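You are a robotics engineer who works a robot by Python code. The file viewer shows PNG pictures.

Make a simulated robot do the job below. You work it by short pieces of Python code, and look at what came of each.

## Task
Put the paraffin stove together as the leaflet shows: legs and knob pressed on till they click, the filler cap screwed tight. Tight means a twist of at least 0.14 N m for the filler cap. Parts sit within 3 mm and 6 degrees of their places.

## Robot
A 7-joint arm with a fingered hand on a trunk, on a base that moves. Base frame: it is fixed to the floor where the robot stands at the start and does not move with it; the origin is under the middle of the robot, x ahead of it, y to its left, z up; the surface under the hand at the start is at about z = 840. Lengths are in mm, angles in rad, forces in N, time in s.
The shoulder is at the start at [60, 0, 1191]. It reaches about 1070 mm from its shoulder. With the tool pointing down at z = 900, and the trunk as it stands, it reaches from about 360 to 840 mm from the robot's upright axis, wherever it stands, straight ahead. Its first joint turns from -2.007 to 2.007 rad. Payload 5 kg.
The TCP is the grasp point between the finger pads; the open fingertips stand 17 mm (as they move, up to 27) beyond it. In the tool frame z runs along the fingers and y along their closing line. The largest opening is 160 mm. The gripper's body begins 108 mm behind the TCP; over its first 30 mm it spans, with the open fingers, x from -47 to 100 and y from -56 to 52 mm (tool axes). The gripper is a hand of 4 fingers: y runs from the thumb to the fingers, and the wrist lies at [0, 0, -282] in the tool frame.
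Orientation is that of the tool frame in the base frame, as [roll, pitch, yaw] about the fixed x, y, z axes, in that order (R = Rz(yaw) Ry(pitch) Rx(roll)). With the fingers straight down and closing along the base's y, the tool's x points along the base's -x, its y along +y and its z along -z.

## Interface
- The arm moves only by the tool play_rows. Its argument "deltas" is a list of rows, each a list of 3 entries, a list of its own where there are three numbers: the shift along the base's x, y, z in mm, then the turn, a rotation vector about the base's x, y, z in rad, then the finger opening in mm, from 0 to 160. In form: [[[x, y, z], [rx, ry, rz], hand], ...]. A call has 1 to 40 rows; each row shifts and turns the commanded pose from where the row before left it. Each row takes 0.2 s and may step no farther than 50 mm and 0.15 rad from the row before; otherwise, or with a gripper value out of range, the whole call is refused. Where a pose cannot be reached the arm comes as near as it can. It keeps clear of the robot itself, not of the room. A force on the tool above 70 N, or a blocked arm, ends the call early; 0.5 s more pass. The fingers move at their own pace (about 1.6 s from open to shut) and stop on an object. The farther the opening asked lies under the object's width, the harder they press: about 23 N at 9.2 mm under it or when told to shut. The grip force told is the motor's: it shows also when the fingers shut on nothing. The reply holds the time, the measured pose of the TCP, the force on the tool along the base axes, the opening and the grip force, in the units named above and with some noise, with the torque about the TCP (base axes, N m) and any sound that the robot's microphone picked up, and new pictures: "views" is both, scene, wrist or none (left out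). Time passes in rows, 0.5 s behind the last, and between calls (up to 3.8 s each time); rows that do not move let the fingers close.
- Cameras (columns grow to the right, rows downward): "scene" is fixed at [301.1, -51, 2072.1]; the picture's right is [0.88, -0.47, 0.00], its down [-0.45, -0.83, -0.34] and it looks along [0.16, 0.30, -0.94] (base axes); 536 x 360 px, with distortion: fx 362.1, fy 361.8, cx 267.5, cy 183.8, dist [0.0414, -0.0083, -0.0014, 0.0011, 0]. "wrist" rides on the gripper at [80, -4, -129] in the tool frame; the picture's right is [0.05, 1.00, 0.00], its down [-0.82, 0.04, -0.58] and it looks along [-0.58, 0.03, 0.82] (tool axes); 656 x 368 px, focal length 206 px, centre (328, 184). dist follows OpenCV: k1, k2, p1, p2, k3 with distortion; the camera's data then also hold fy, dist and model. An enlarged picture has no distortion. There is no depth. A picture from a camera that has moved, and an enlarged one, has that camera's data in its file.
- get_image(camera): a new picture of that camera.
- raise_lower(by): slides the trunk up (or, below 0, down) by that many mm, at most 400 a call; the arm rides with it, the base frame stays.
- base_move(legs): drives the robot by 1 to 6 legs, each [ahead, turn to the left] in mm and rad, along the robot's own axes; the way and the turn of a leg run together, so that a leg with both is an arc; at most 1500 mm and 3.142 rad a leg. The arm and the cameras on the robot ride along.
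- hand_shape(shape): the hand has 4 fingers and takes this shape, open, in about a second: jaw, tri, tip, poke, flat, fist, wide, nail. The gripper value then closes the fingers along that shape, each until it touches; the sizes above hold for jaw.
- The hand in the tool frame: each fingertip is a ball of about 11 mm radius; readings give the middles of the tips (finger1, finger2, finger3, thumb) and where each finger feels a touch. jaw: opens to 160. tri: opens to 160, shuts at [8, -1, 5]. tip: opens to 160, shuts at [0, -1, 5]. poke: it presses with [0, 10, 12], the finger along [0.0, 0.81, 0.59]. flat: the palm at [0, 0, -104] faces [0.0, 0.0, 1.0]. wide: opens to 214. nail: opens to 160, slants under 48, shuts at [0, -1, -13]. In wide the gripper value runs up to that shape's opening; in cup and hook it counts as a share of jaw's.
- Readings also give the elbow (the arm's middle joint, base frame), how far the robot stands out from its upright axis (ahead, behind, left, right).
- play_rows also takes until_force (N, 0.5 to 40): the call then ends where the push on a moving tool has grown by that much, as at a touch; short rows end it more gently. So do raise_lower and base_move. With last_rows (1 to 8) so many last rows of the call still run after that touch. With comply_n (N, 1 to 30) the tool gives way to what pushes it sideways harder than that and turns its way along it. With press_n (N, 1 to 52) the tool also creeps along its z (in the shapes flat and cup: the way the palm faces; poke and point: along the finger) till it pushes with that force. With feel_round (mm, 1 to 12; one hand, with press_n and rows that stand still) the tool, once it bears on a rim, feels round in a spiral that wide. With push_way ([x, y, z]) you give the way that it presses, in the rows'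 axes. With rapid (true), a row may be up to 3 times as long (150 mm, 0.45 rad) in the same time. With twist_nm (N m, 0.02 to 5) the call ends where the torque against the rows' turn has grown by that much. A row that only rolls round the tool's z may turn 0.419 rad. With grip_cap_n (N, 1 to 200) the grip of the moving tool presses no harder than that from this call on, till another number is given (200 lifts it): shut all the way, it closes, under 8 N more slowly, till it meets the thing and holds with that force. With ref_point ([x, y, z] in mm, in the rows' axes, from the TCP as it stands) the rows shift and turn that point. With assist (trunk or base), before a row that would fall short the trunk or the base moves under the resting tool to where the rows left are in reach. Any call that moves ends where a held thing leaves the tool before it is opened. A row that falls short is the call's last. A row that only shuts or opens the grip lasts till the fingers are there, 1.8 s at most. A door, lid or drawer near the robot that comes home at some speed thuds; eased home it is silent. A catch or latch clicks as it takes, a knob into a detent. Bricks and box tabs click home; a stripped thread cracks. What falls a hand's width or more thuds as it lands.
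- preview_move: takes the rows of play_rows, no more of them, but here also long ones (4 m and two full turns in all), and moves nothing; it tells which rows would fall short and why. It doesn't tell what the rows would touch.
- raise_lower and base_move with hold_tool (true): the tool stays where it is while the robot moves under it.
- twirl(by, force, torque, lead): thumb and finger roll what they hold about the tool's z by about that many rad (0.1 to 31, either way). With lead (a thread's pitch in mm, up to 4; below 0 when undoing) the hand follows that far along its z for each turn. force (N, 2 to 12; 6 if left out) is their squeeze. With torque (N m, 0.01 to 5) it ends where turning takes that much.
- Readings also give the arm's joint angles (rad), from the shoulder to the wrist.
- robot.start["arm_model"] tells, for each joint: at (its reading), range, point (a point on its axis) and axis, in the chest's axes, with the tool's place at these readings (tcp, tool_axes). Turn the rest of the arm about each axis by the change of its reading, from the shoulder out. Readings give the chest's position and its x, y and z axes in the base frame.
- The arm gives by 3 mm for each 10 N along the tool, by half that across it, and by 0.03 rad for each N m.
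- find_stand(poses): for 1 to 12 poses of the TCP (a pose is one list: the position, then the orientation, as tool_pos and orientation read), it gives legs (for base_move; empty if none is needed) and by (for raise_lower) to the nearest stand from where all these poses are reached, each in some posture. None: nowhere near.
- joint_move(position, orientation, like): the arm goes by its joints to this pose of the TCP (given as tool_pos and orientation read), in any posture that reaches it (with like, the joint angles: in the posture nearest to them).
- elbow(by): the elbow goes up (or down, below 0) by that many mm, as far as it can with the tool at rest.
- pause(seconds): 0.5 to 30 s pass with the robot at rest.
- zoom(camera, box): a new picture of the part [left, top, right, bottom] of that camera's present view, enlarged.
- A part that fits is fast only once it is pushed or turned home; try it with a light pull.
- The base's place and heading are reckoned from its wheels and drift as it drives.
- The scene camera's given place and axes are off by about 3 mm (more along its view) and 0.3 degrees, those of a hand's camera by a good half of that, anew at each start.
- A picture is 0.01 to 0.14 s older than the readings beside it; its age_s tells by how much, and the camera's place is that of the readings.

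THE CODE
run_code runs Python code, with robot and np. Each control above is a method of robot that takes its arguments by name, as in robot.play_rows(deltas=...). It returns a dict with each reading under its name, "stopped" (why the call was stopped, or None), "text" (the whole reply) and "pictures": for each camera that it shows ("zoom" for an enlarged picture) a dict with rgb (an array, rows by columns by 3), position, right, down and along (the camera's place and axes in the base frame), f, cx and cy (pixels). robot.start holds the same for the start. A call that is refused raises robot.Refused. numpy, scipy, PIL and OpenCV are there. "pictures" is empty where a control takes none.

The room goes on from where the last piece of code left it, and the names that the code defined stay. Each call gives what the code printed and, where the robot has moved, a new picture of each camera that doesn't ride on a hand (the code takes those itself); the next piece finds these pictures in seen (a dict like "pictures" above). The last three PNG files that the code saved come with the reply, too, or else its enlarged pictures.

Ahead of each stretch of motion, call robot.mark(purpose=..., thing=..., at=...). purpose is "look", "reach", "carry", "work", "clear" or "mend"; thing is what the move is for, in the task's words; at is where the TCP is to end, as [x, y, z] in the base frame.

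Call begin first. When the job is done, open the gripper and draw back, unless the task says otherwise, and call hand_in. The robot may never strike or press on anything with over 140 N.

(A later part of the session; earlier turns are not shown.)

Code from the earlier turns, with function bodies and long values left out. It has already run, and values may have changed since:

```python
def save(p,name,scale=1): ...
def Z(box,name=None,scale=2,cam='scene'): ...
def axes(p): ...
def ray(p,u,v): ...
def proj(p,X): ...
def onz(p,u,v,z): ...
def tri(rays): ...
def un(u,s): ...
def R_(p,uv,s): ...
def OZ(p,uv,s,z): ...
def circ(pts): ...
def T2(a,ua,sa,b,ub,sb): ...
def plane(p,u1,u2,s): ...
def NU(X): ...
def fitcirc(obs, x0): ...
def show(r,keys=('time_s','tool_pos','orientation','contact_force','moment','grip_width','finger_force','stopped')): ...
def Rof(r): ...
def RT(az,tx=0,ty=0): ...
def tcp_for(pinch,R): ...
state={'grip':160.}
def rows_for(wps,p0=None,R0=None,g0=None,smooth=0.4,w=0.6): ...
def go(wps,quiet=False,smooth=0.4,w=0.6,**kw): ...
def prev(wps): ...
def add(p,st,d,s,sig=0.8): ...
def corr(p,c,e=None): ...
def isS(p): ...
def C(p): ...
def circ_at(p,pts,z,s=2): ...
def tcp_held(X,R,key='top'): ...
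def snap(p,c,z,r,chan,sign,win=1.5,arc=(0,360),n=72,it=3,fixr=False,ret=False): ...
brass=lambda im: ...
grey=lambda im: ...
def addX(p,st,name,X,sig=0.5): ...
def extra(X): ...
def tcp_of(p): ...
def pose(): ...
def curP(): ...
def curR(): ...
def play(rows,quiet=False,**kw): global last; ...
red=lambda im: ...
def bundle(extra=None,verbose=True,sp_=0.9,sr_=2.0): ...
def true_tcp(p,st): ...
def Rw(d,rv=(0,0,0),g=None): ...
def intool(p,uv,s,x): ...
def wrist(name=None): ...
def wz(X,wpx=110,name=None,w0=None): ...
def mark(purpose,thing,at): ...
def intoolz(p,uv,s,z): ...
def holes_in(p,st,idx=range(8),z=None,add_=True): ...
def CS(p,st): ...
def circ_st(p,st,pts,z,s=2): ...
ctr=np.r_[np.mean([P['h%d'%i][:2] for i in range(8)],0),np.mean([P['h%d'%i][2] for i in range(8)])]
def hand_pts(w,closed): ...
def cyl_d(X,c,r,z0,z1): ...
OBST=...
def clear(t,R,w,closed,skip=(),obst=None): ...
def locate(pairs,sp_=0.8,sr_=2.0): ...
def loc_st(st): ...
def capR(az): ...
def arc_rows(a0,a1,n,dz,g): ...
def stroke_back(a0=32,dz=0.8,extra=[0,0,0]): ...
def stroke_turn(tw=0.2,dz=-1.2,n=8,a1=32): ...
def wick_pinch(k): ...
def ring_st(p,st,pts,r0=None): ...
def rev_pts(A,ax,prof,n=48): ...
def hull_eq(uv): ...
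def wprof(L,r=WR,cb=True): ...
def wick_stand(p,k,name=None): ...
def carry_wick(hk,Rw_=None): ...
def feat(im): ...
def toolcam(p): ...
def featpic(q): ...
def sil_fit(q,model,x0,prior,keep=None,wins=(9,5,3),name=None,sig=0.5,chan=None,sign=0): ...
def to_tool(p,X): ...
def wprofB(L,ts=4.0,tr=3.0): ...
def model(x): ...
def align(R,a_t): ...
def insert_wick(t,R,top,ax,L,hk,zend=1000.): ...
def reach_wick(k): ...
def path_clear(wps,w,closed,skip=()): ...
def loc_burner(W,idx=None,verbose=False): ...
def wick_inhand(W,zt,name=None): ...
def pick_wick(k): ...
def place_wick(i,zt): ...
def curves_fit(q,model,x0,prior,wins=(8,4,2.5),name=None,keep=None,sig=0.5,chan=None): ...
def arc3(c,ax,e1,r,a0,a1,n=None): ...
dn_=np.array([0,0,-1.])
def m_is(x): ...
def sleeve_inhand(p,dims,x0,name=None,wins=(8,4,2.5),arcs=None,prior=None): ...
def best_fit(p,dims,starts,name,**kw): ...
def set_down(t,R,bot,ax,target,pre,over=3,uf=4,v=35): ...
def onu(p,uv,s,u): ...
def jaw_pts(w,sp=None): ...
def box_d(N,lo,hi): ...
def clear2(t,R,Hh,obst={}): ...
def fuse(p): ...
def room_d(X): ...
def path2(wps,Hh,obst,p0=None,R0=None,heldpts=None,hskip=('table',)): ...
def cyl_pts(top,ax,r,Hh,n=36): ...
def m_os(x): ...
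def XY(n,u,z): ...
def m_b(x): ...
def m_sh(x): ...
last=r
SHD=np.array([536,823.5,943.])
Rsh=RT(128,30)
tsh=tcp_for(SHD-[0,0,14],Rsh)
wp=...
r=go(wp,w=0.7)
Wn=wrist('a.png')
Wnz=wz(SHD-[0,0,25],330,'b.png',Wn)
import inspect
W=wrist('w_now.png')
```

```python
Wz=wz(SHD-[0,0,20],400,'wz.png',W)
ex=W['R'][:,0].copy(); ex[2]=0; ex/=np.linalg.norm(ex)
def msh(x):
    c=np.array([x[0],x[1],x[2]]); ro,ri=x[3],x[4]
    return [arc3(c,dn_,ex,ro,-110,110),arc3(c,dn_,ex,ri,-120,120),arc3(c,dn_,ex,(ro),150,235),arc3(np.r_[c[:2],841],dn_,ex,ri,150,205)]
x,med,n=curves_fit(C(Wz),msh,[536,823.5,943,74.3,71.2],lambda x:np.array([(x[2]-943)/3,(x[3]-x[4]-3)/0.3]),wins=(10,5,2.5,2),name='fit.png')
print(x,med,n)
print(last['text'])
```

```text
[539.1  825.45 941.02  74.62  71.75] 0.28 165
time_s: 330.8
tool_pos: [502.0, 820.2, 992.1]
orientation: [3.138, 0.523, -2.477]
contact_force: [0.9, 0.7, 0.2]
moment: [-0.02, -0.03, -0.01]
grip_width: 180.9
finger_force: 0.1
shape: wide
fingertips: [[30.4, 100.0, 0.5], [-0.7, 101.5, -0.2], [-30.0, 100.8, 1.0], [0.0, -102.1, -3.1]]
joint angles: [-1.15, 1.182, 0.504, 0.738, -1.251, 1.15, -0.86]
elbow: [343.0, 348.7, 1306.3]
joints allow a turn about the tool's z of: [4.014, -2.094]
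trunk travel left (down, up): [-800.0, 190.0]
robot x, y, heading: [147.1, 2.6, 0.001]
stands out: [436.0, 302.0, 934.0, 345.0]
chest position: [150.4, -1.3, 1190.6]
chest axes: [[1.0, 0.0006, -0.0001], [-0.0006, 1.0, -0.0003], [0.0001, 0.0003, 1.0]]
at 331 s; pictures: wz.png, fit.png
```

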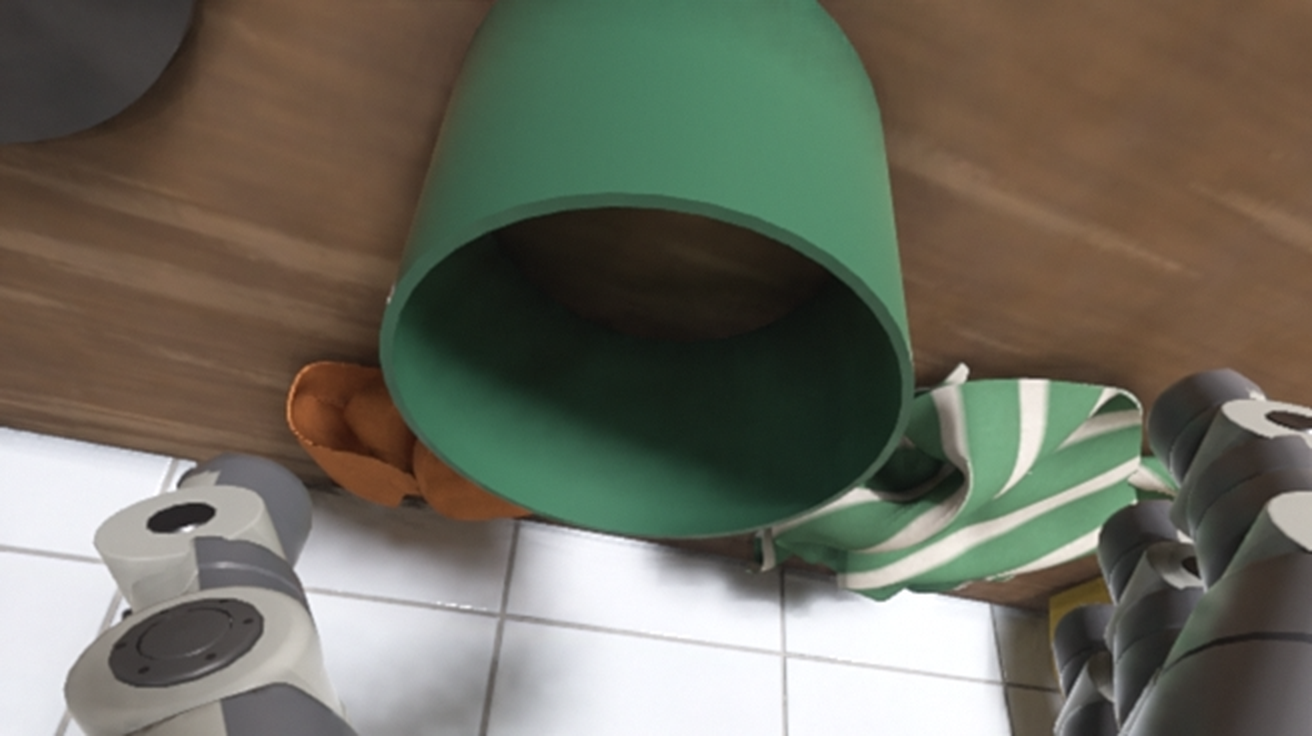

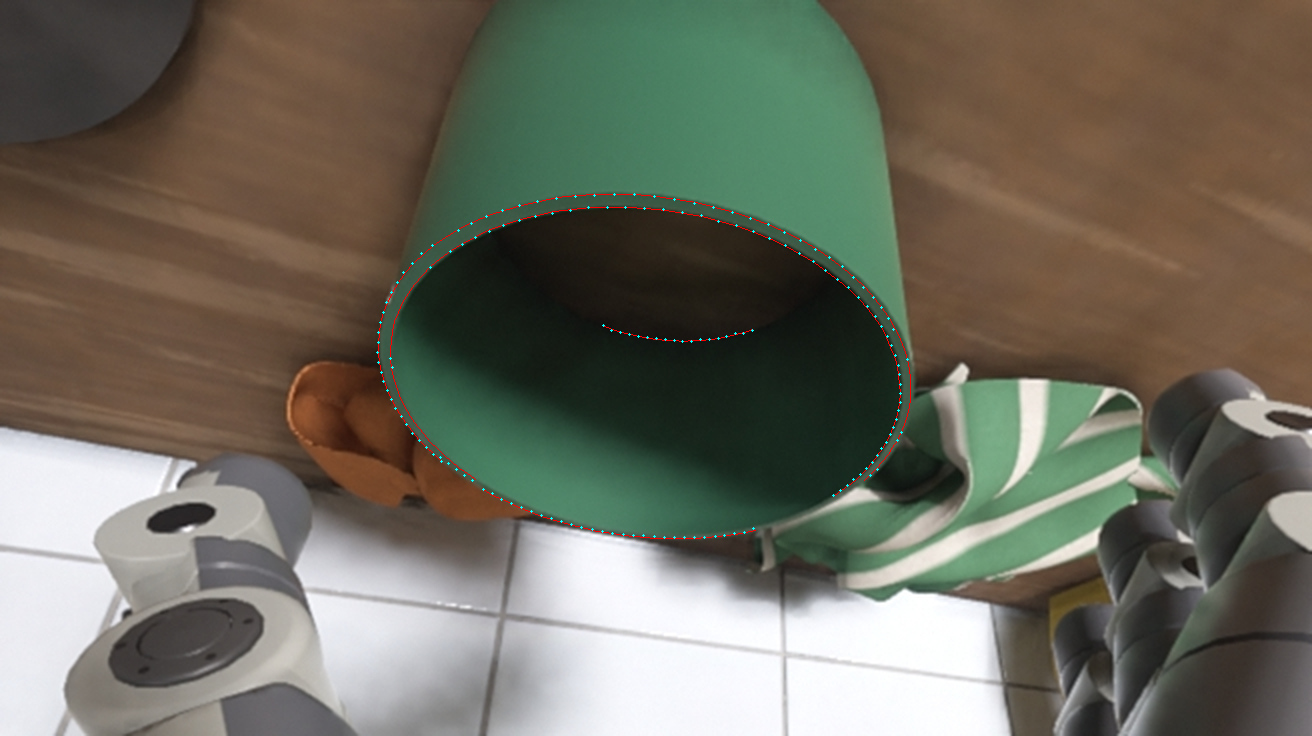

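```python
SHD=np.array([x[0],x[1],x[2]]); dSH=(74.62,71.75,100.0)
tsh=SHD-[0,0,17]-Rsh@np.array([0,-0.5,3.5])
mark('reach','shield',tsh)
r=go([(tsh-55*Rsh[:,2],Rsh,180,60),(tsh,Rsh,180,50)],until_force=3,smooth=0.3)
W=wrist('w.png')
```

```text
{'time_s': 334.6, 'tool_pos': [535.4, 823.2, 923.8], 'orientation': [3.138, 0.523, -2.477], 'contact_force': [1.0, 0.0, -1.3], 'moment': [-0.02, 0.0, 0.01], 'grip_width': 180.9, 'finger_force': 0.1, 'stopped': None}
at 335 s; pictures: scene, w.png
```

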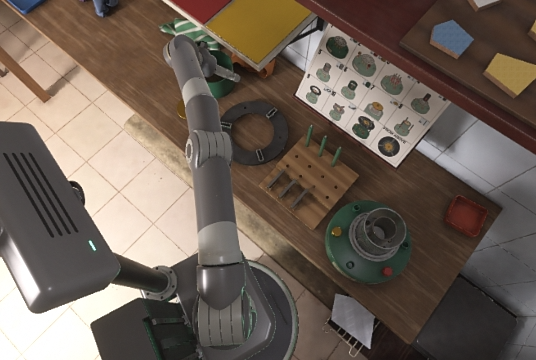

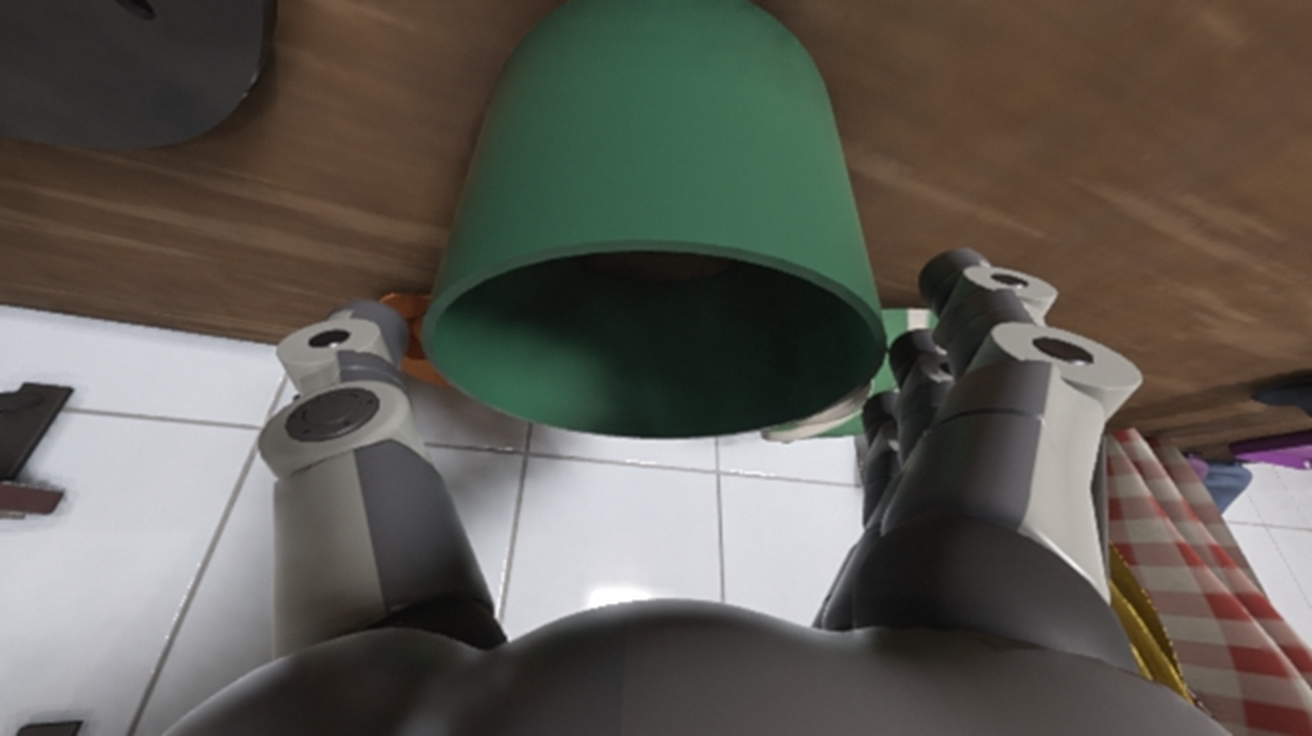

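```python
t0=to_tool(W,SHD); print(t0)
arcsS=[(0,0,-100,100),(0,1,-110,110),(0,0,140,220),(1,0,-60,-25),(1,0,25,60)]
top,ax,x,med,n=sleeve_inhand(W,dSH,np.r_[t0,0,0],'fit.png',arcs=arcsS,wins=(6,3,2)); print(top,ax,x,med,n)
print(W['tcp']+W['R']@top, W['R']@ax)
```

```text
[-11.08   1.23 -13.06]
[ -9.3    1.05 -11.92] [ 0.51 -0.01  0.86] [ -9.3    1.05 -11.92   1.05  -0.42] 0.28 184
[538.44 824.71 939.15] [-0.01 -0.01 -1.  ]
at 335 s; pictures: fit.png
```

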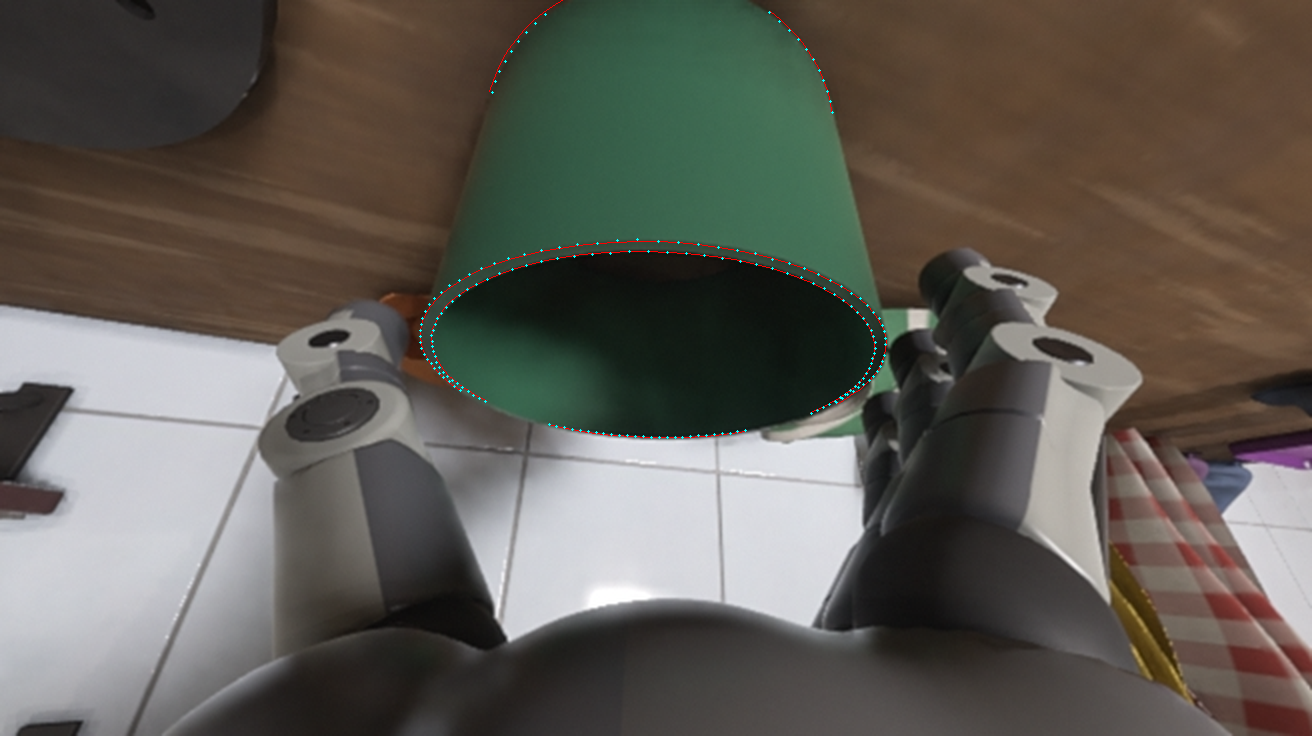

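```python
r=play([[[0,0,0],[0,0,0],128]],grip_cap_n=18)
print(r['text'])
W=wrist('w.png')
top,ax,x,med,n=sleeve_inhand(W,dSH,x,'fit.png',arcs=arcsS,wins=(6,3,2)); print(top,ax,x,med,n, W['R']@ax)
print(OBST.keys())
```

```text
{'time_s': 336.1, 'tool_pos': [535.7, 823.3, 923.9], 'orientation': [3.14, 0.522, -2.475], 'contact_force': [0.6, 0.1, 0.0], 'moment': [-0.04, 0.04, -0.02], 'grip_width': 145.5, 'finger_force': 18.3, 'stopped': None}
   mean force: [0.21, -0.28, 0.18] | touch: [[28.7, 72.0, 9.3], [-1.2, 75.5, 5.1], [-29.2, 73.2, 0.0], [-0.8, -71.8, -18.1]]
time_s: 336.1
tool_pos: [535.7, 823.3, 923.9]
orientation: [3.14, 0.522, -2.475]
contact_force: [0.6, 0.1, 0.0]
mean force: [0.21, -0.28, 0.18]
moment: [-0.04, 0.04, -0.02]
grip_width: 145.5
finger_force: 18.3
shape: wide
fingertips: [[30.1, 79.3, 6.9], [0.0, 83.4, 6.1], [-29.6, 79.7, 6.1], [0.2, -84.6, 5.3]]
touch: [[28.7, 72.0, 9.3], [-1.2, 75.5, 5.1], [-29.2, 73.2, 0.0], [-0.8, -71.8, -18.1]]
joint angles: [-1.14, 1.323, 0.492, 0.618, -1.237, 1.084, -0.892]
elbow: [353.6, 353.6, 1253.4]
joints allow a turn about the tool's z of: [4.014, -2.094]
trunk travel left (down, up): [-800.0, 190.0]
robot x, y, heading: [147.1, 2.6, 0.001]
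stands out: [462.0, 302.0, 921.0, 345.0]
chest position: [150.4, -1.1, 1190.6]
chest axes: [[1.0, 0.0005, -0.0001], [-0.0005, 1.0, -0.0005], [0.0001, 0.0005, 1.0]]
[ -9.1    1.81 -11.67] [ 0.51 -0.    0.86] [ -9.1    1.81 -11.67   0.8   -0.04] 0.28 180 [-0.01 -0.01 -1.  ]
dict_keys(['plate', 'rim', 'tubes', 'tank', 'sL', 'sF', 'sR', 'knob', 'L1', 'L2', 'L3', 'inner', 'wicks', 'cap', 'dish', 'outer', 'shield'])
at 336 s; pictures: scene, w.png, fit.png
```

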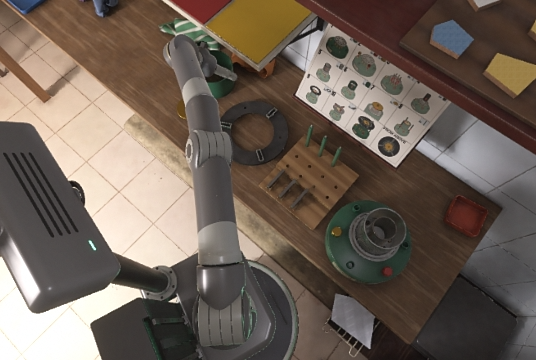

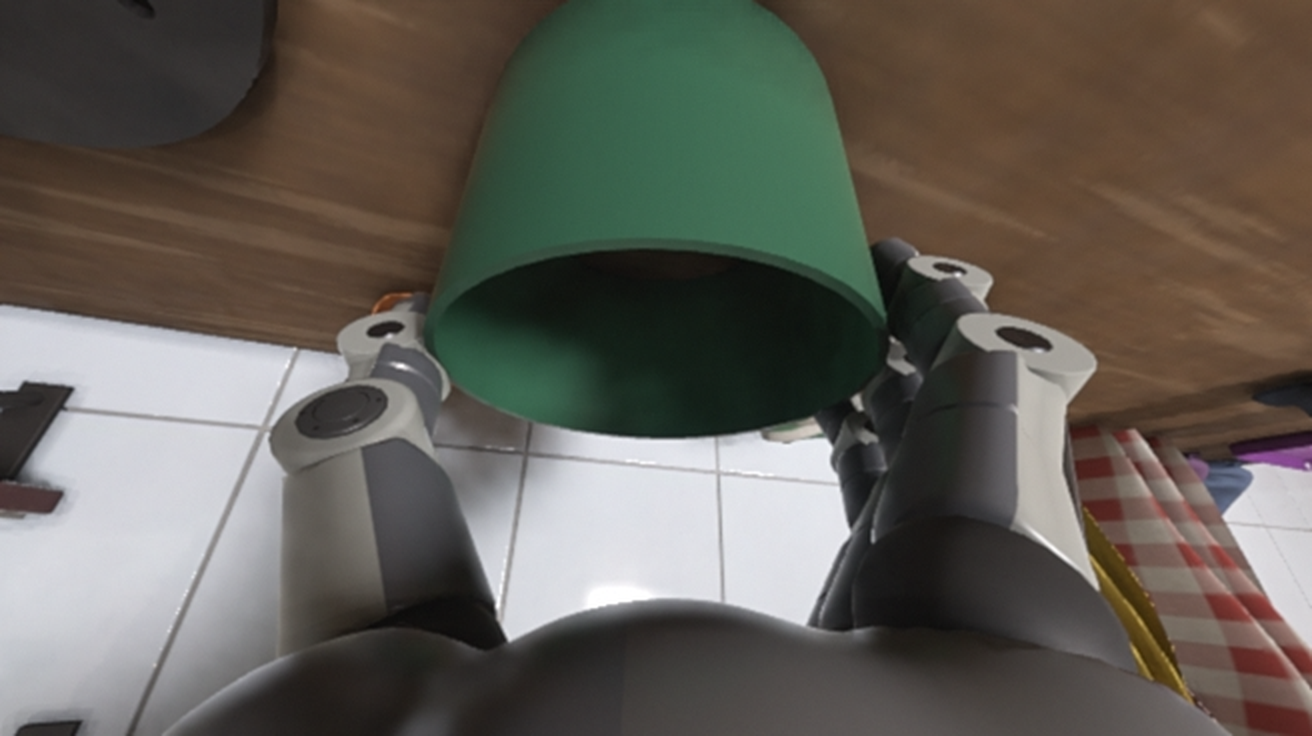

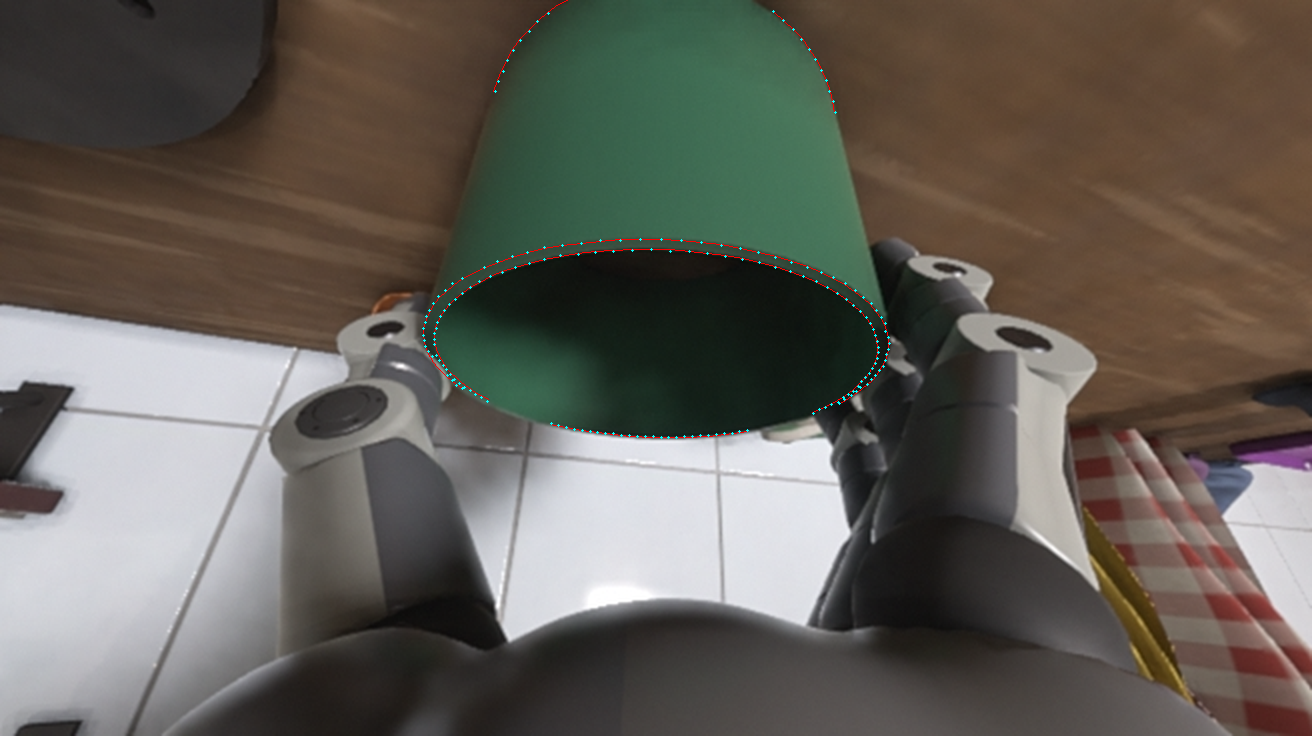

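```python
Rb=RT(110.5,30)
bot=top+ax*100
thov=np.r_[ctr[:2],1078]-Rb@bot
mark('carry','shield',np.r_[ctr[:2],964.7]-Rb@bot)
r=go([(curP()+[-8,-8,45],Rsh,None,70)],smooth=0.4)
print(r['text'].split('touch')[1][:110] if 'touch' in r['text'] else 'no touch')
W=wrist()
top,ax,x,med,n=sleeve_inhand(W,dSH,x,'fit.png',arcs=arcsS,wins=(8,4,2)); print(top,ax,x,med,n, W['R']@ax)
bot=top+ax*100
OB={k:v for k,v in OBST.items() if k!='shield'}
OB['spr']=((393,755),52,841,885); OB['ring']=((561,555.5),137,841,862)
thov=np.r_[ctr[:2],1078]-align(Rb,ax)@bot
wps=[(np.array([490,640,1050.]),RT(126,30),None,220),(np.array([570,260,1170.]),RT(118,30),None,260),(thov+[0,0,8],align(Rb,ax),None,220),(thov,None,None,80)]
print(path2(wps,jaw_pts(149),OB,heldpts=cyl_pts(top,ax,74.6,100)))
prev(wps)
```

```text
{'time_s': 337.6, 'tool_pos': [526.6, 816.7, 968.7], 'orientation': [3.139, 0.522, -2.484], 'contact_force': [-0.8, -0.5, -2.1], 'moment': [0.02, 0.0, 0.0], 'grip_width': 144.5, 'finger_force': 18.5, 'stopped': None}
   touch: [[27.5, 71.7, 8.4], [-1.1, 75.6, 5.1], [-28.5, 72.7, 0.2], [-1.2, -72.4, -17.8]]
: [[27.5, 71.7, 8.4], [-1.1, 75.6, 5.1], [-28.5, 72.7, 0.2], [-1.2, -72.4, -17.8]]
joint angles: [-1.115, 1.22
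[ -9.03   1.75 -11.87] [ 0.5  -0.01  0.87] [ -9.03   1.75 -11.87  -0.02  -0.39] 0.29 174 [ 0. -0. -1.]
[(14.0, 'held-spr', [523.0, 791.0, 981.0]), (17.2, 'held-outer', [693.0, 12.0, 1168.0]), (20.5, 'held-inner', [680.0, 39.0, 1171.0]), (29.2, 'white', [527.0, 812.0, 971.0]), (43.4, 'held-ring', [519.0, 777.0, 988.0])]
every row is in reach
fingertips at the last pose, as now bent (base frame): [[649.0, 64.0, 1144.0], [672.0, 77.0, 1160.0], [698.0, 82.0, 1175.0], [731.0, -81.0, 1160.0]]
at 338 s; pictures: scene, fit.png
```

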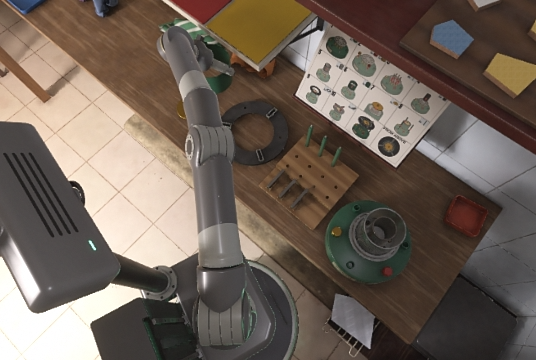

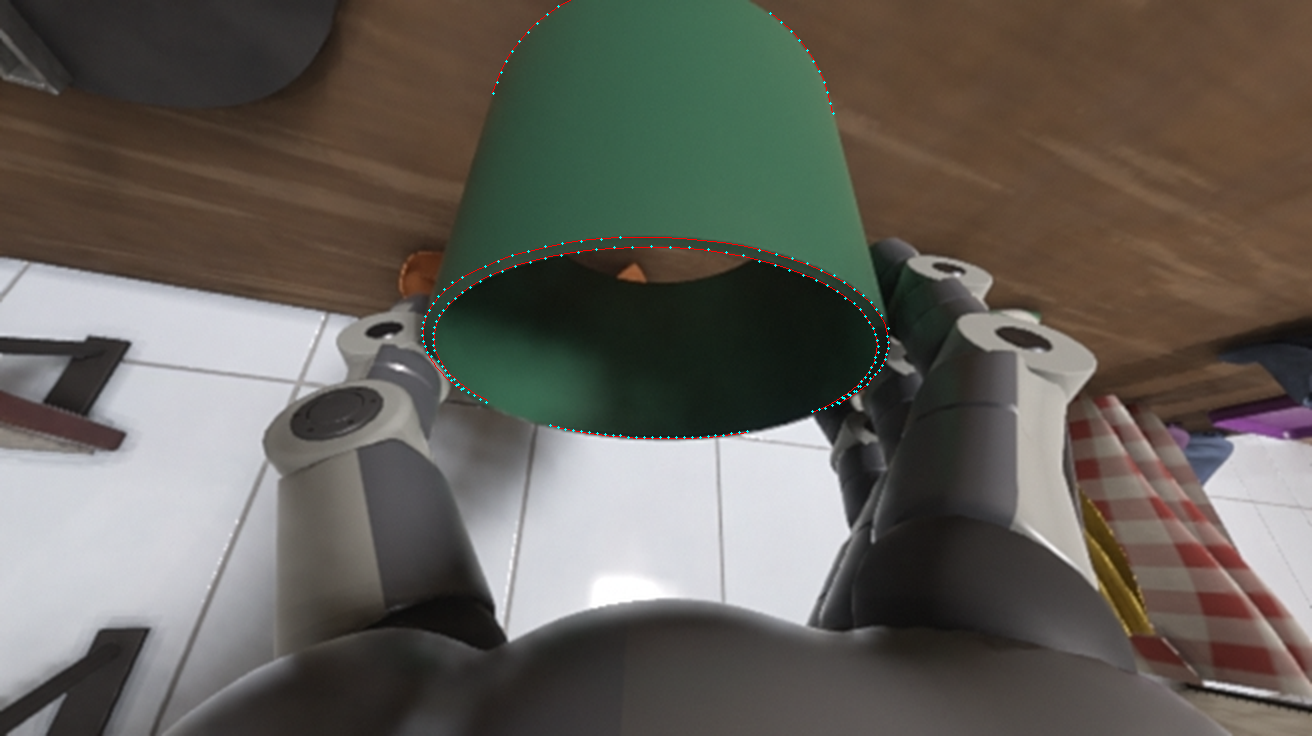

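```python
r=go(wps,smooth=0.6)
W=wrist('w.png')
top,ax,x,med,n=sleeve_inhand(W,dSH,x,'fit.png',arcs=arcsS+[(1,1,160,200)],wins=(8,4,2)); print(top,ax,x,med,n, W['R']@ax)
bot=top+ax*100; print(W['tcp']+W['R']@bot)
```

```text
Traceback (most recent call last):
  File "code100", line 2, in <module>
    r=go(wps,smooth=0.6)
  File "code14", line 42, in go
    r=play(rows[i:i+40],quiet=quiet,**kw)
  File "code26", line 20, in play
    r=robot.play_rows(deltas=rows,**kw); last=r; state['grip']=rows[-1][2]; LOG.append(r)
Refused: row 8 steps farther than a row can; nothing moved
at 338 s; pictures: scene
```

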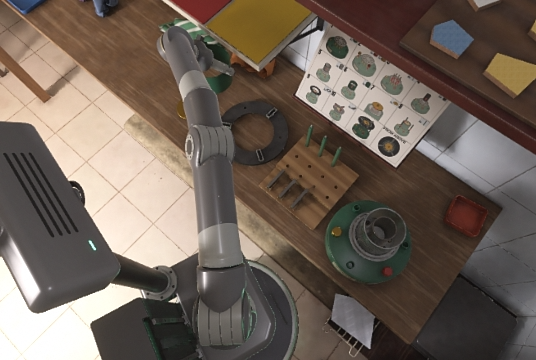

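```python
wps=[(a,b,c,min(d,225)) for a,b,c,d in wps]
r=go(wps,smooth=0.6)
W=wrist('w.png')
top,ax,x,med,n=sleeve_inhand(W,dSH,x,'fit.png',arcs=arcsS+[(1,1,160,200)],wins=(8,4,2)); print(top,ax,x,med,n, W['R']@ax)
bot=top+ax*100; print(W['tcp']+W['R']@bot)
```

```text
{'time_s': 342.7, 'tool_pos': [698.2, -2.4, 1163.1], 'orientation': [3.133, 0.52, -2.783], 'contact_force': [0.5, -0.1, -1.4], 'moment': [-0.01, 0.04, 0.0], 'grip_width': 144.4, 'finger_force': 18.2, 'stopped': None}
   touch: [[28.9, 71.4, 9.3], [-0.3, 75.1, 5.4], [-28.6, 72.0, 0.5], [-1.2, -72.6, -17.8]]
[ -9.26   1.16 -11.86] [ 0.5  -0.01  0.87] [ -9.26   1.16 -11.86   0.05  -0.17] 0.27 191 [ 0. -0. -1.]
[ 701.64   -0.26 1078.41]
at 343 s; pictures: scene, w.png, fit.png
```

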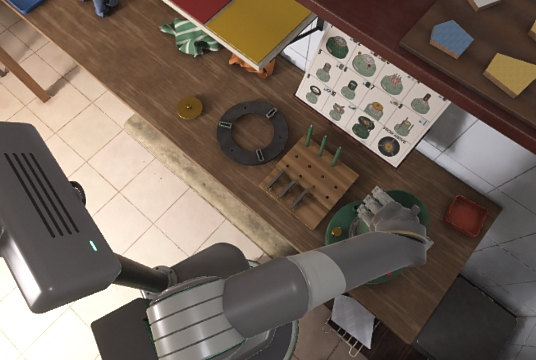

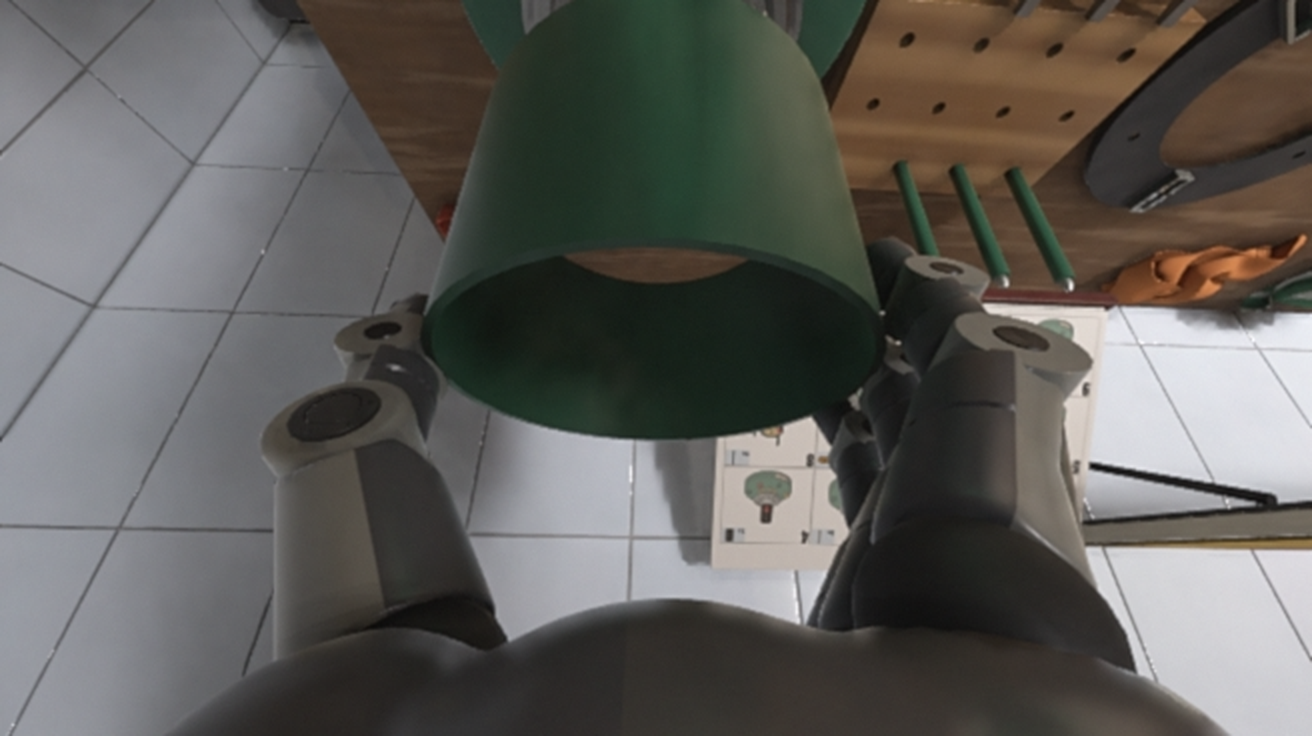

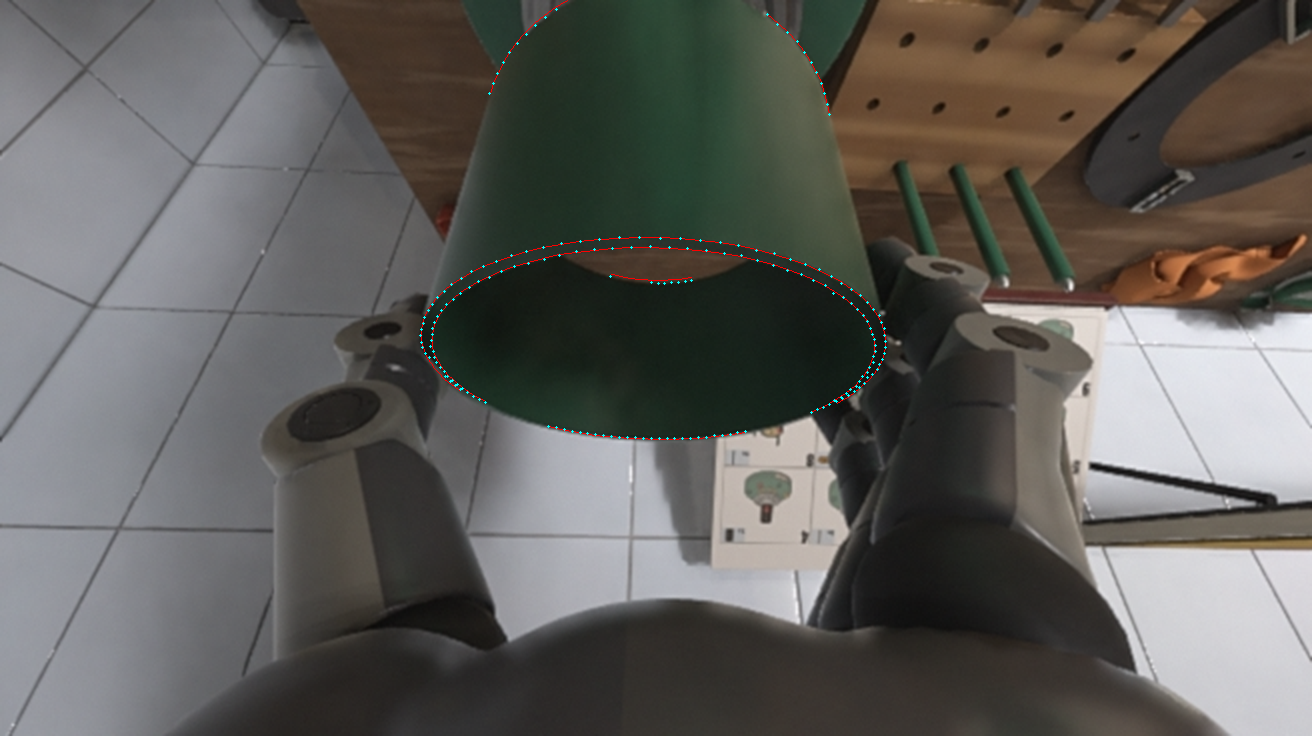

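```python
R2=align(W['R'],ax); t1=np.r_[ctr[:2],980]-R2@bot
r=go([(t1+[0,0,80],R2,None,60),(t1,R2,None,60)],until_force=3,smooth=0.3)
W=wrist('w.png')
top,ax,x,med,n=sleeve_inhand(W,dSH,x,None,arcs=arcsS+[(1,1,160,200)],wins=(4,2)); print(top,ax,x,med,n, W['R']@ax)
bot=top+ax*100; print(W['tcp']+W['R']@bot)
Wz=wz(ctr,260,'wz.png',W)
```

```text
{'time_s': 347.1, 'tool_pos': [699.0, -1.8, 1067.2], 'orientation': [3.135, 0.52, -2.783], 'contact_force': [0.5, -0.5, -1.6], 'moment': [0.04, 0.02, 0.0], 'grip_width': 143.9, 'finger_force': 17.6, 'stopped': None}
   touch: [[27.7, 70.5, 7.3], [-1.4, 74.3, 5.1], [-28.8, 72.4, 1.0], [-0.9, -73.0, -17.5]]
[ -9.35   1.05 -11.64] [ 0.5  -0.01  0.87] [ -9.35   1.05 -11.64   0.34  -0.39] 0.29 190 [-0. -0. -1.]
[702.61  -0.32 982.  ]
at 347 s; pictures: scene, w.png, wz.png
```

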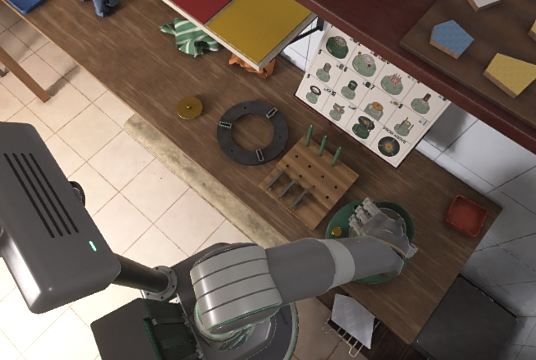

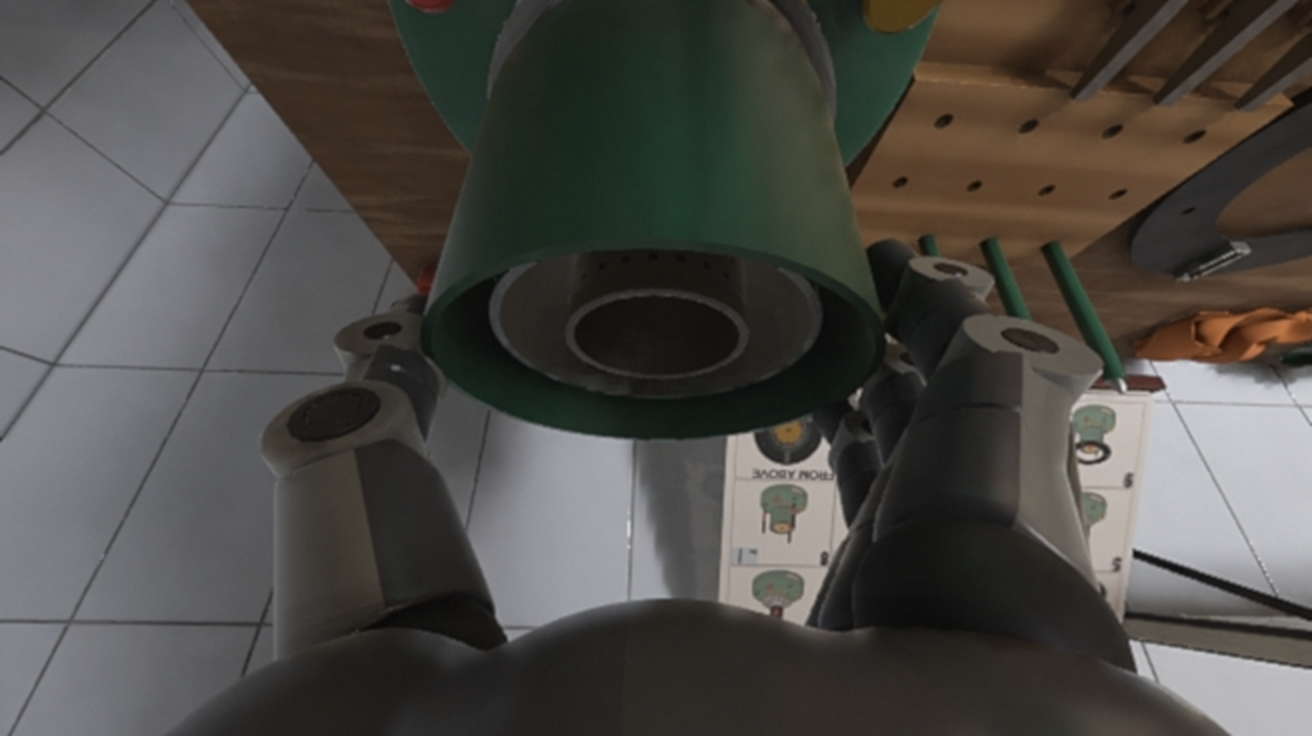

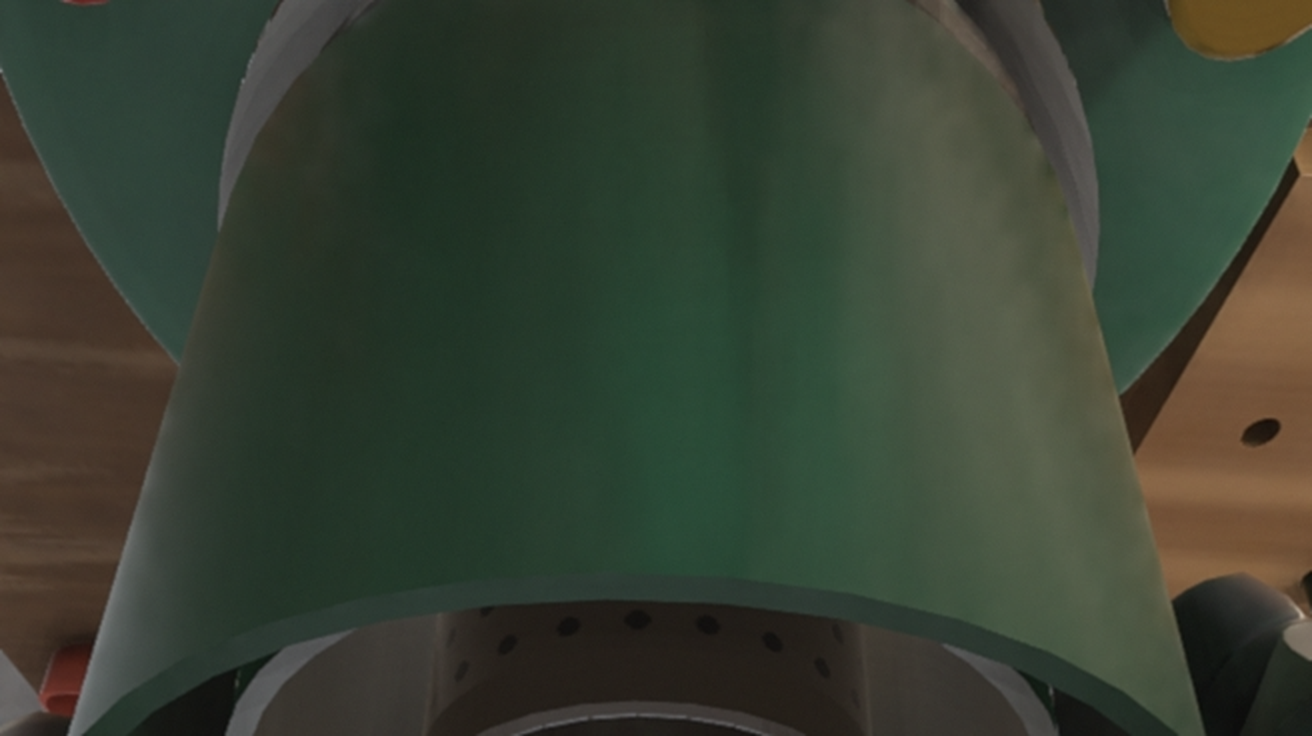

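```python
ex=W['R'][:,0].copy(); ex[2]=0; ex/=np.linalg.norm(ex)
def mpl(y):
    c=np.array([y[0],y[1],964.74]); return [arc3(c,dn_,ex,y[2],40,80,25),arc3(c,dn_,ex,y[2],-80,-40,25)]
y,med,n=curves_fit(C(Wz),mpl,[ctr[0],ctr[1],79],lambda y:np.array([(y[2]-79)/3]),wins=(14,6,3),name='fit.png'); print('plate',y,med,n)
Wy=wz(np.r_[ctr[:2],1065],260,None,W)
def msl(y):
    c=np.array([y[0],y[1],y[2]]); return [arc3(c,dn_,ex,33.95,-100,100),arc3(c,dn_,ex,30.7,-120,120),arc3(c,dn_,ex,33.95,140,220)]
y2,med,n=curves_fit(C(Wy),msl,[ctr[0],ctr[1],1065],lambda y:np.array([(y[2]-1065)/3]),wins=(5,3,2),name='fit2.png'); print('inner',y2,med,n)
t_,a_,x_,med,n=sleeve_inhand(Wy,dSH,x,None,arcs=arcsS+[(1,1,160,200)][:0],wins=(4,2)); print(Wy['tcp']+Wy['R']@t_, Wy['tcp']+Wy['R']@(t_+100*a_),med,n)
def mbo(y):
    c=np.array([y[0],y[1],y[2]]); return [arc3(c,dn_,ex,74.62,35,65,25),arc3(c,dn_,ex,74.62,-65,-35,25)]
y3,med,n=curves_fit(C(Wz),mbo,[702.6,-0.3,982],lambda y:np.array([(y[2]-982)/1]),wins=(6,3),name=None); print('shield foot',y3,med,n)
```

```text
plate [700.96   0.37  78.01] 0.19 41
inner [ 701.78    0.78 1065.44] 0.23 172
[ 702.3     0.06 1082.56] [702.12  -0.6  982.56] 0.4 160
shield foot [702.82  -0.13 982.73] 0.33 48
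at 347 s; pictures: fit.png, fit2.png
```

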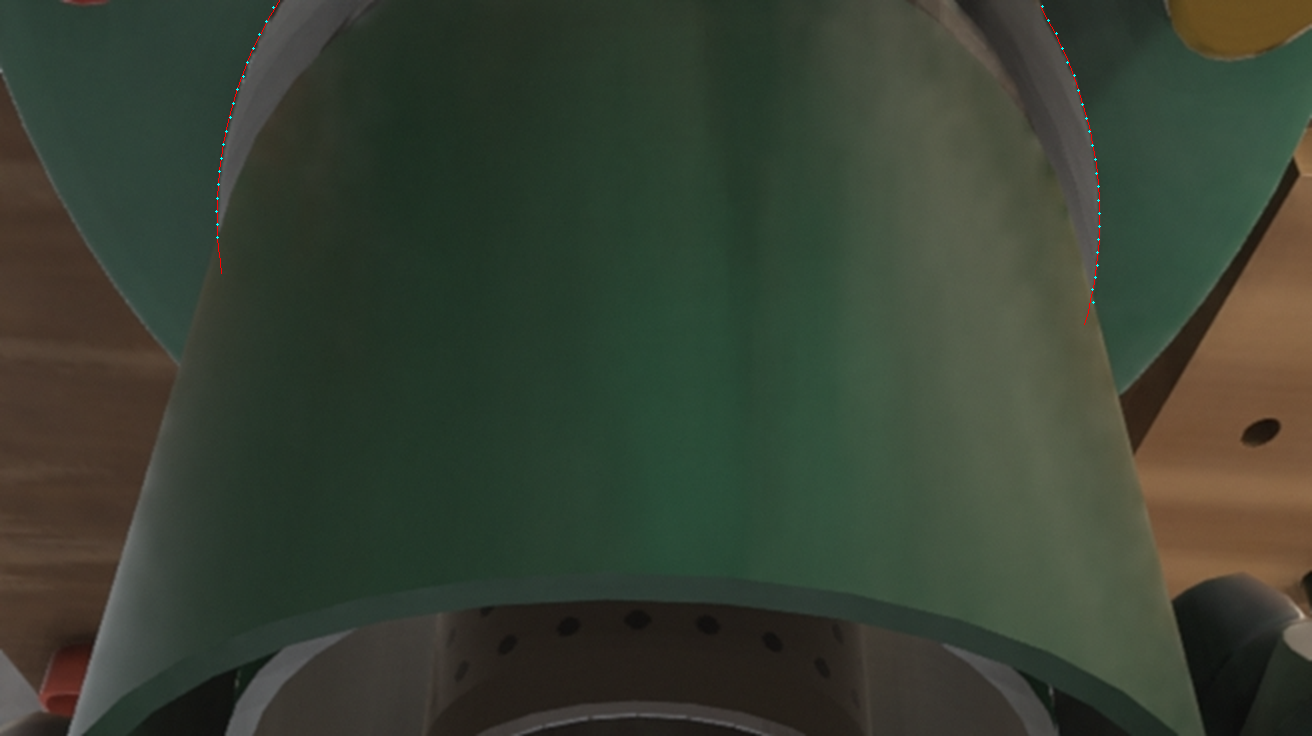

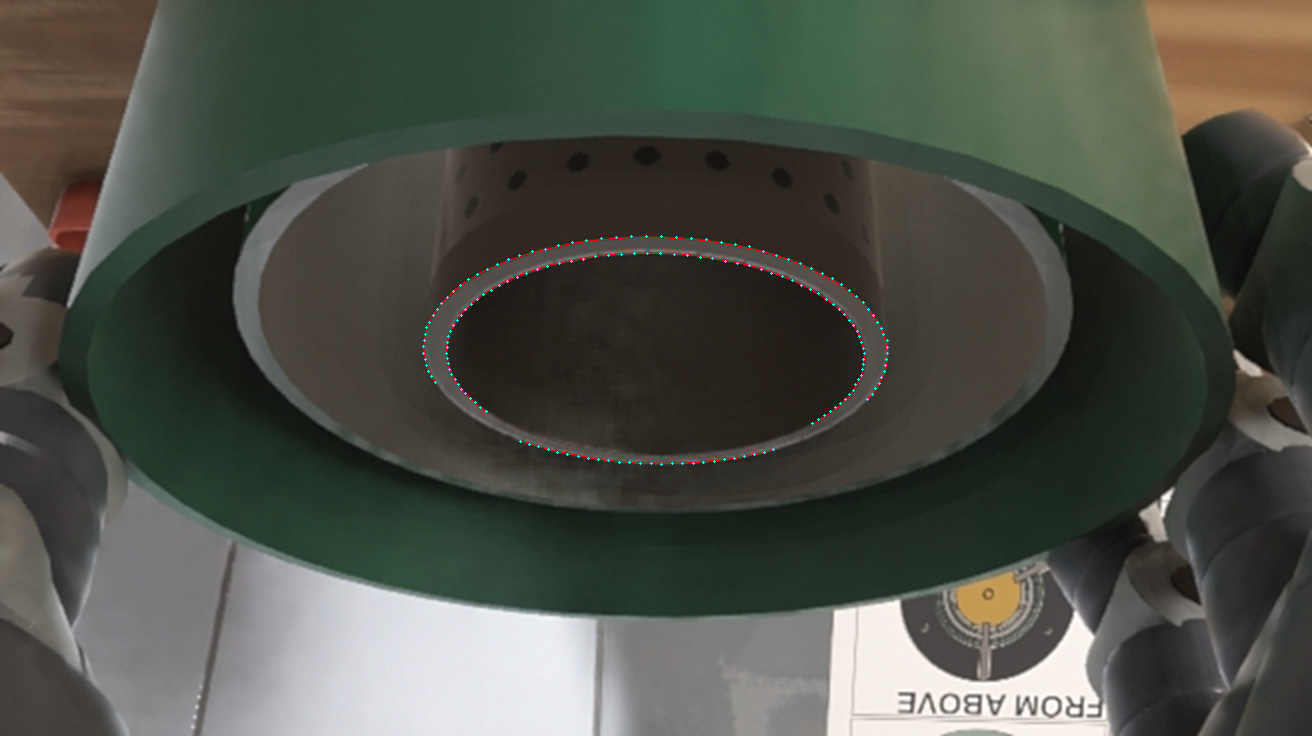

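```python
t=W['tcp'].copy(); state['pose']=(t,W['R'])
t1=t+[-1.3,0.8,-5]
r=go([(t1,None,None,25),(t1-[0,0,17],None,None,25)],until_force=4,smooth=0.2)
W=wrist('w.png')
top,ax,x,med,n=sleeve_inhand(W,dSH,x,None,arcs=arcsS,wins=(4,2)); print(top,ax,x,med,n, W['R']@ax)
bot=top+ax*100; print(W['tcp']+W['R']@top,W['tcp']+W['R']@bot)
Wy=wz(np.r_[ctr[:2],1065],280,'wz.png',W)
y2,med,n=curves_fit(C(Wy),msl,[ctr[0],ctr[1],1065],lambda y:np.array([(y[2]-1065)/3]),wins=(5,3,2)); print('inner',y2,med,n)
def mst(y):
    c=np.array([y[0],y[1],y[2]]); return [arc3(c,dn_,ex,74.62,-80,80),arc3(c,dn_,ex,71.75,-110,110),arc3(c,dn_,ex,74.62,140,220)]
y3,med,n=curves_fit(C(Wy),mst,W['tcp']+W['R']@top,lambda y:np.zeros(1),wins=(5,3,2)); print('shield top',y3,med,n)
```

```text
{'time_s': 348.8, 'tool_pos': [697.9, -2.2, 1048.8], 'orientation': [3.132, 0.521, -2.786], 'contact_force': [0.3, -0.1, -1.2], 'moment': [0.02, 0.04, -0.01], 'grip_width': 143.8, 'finger_force': 17.9, 'stopped': "stopped in row 6: the force on the tool changed by as much as was asked; the commanded pose now lies on the row's line, as far along as the tool got"}
   touch: [[28.2, 71.2, 8.0], [-1.1, 74.4, 4.8], [-28.6, 72.7, 1.0], [-1.4, -73.3, -17.6]] | stopped in row 6: the force on the tool changed by as much as was asked; the commanded pose now lies on the row's line, as far along as the tool got
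[ -9.49   1.18 -11.72] [ 0.5  -0.01  0.86] [ -9.49   1.18 -11.72   0.42  -0.17] 0.25 181 [-0. -0. -1.]
[ 700.82   -0.2  1064.19] [700.47  -0.49 964.19]
inner [ 701.47   -0.12 1065.09] 0.24 171
shield top [ 700.47   -0.22 1064.79] 0.44 147
at 349 s; pictures: scene, w.png, wz.png
```

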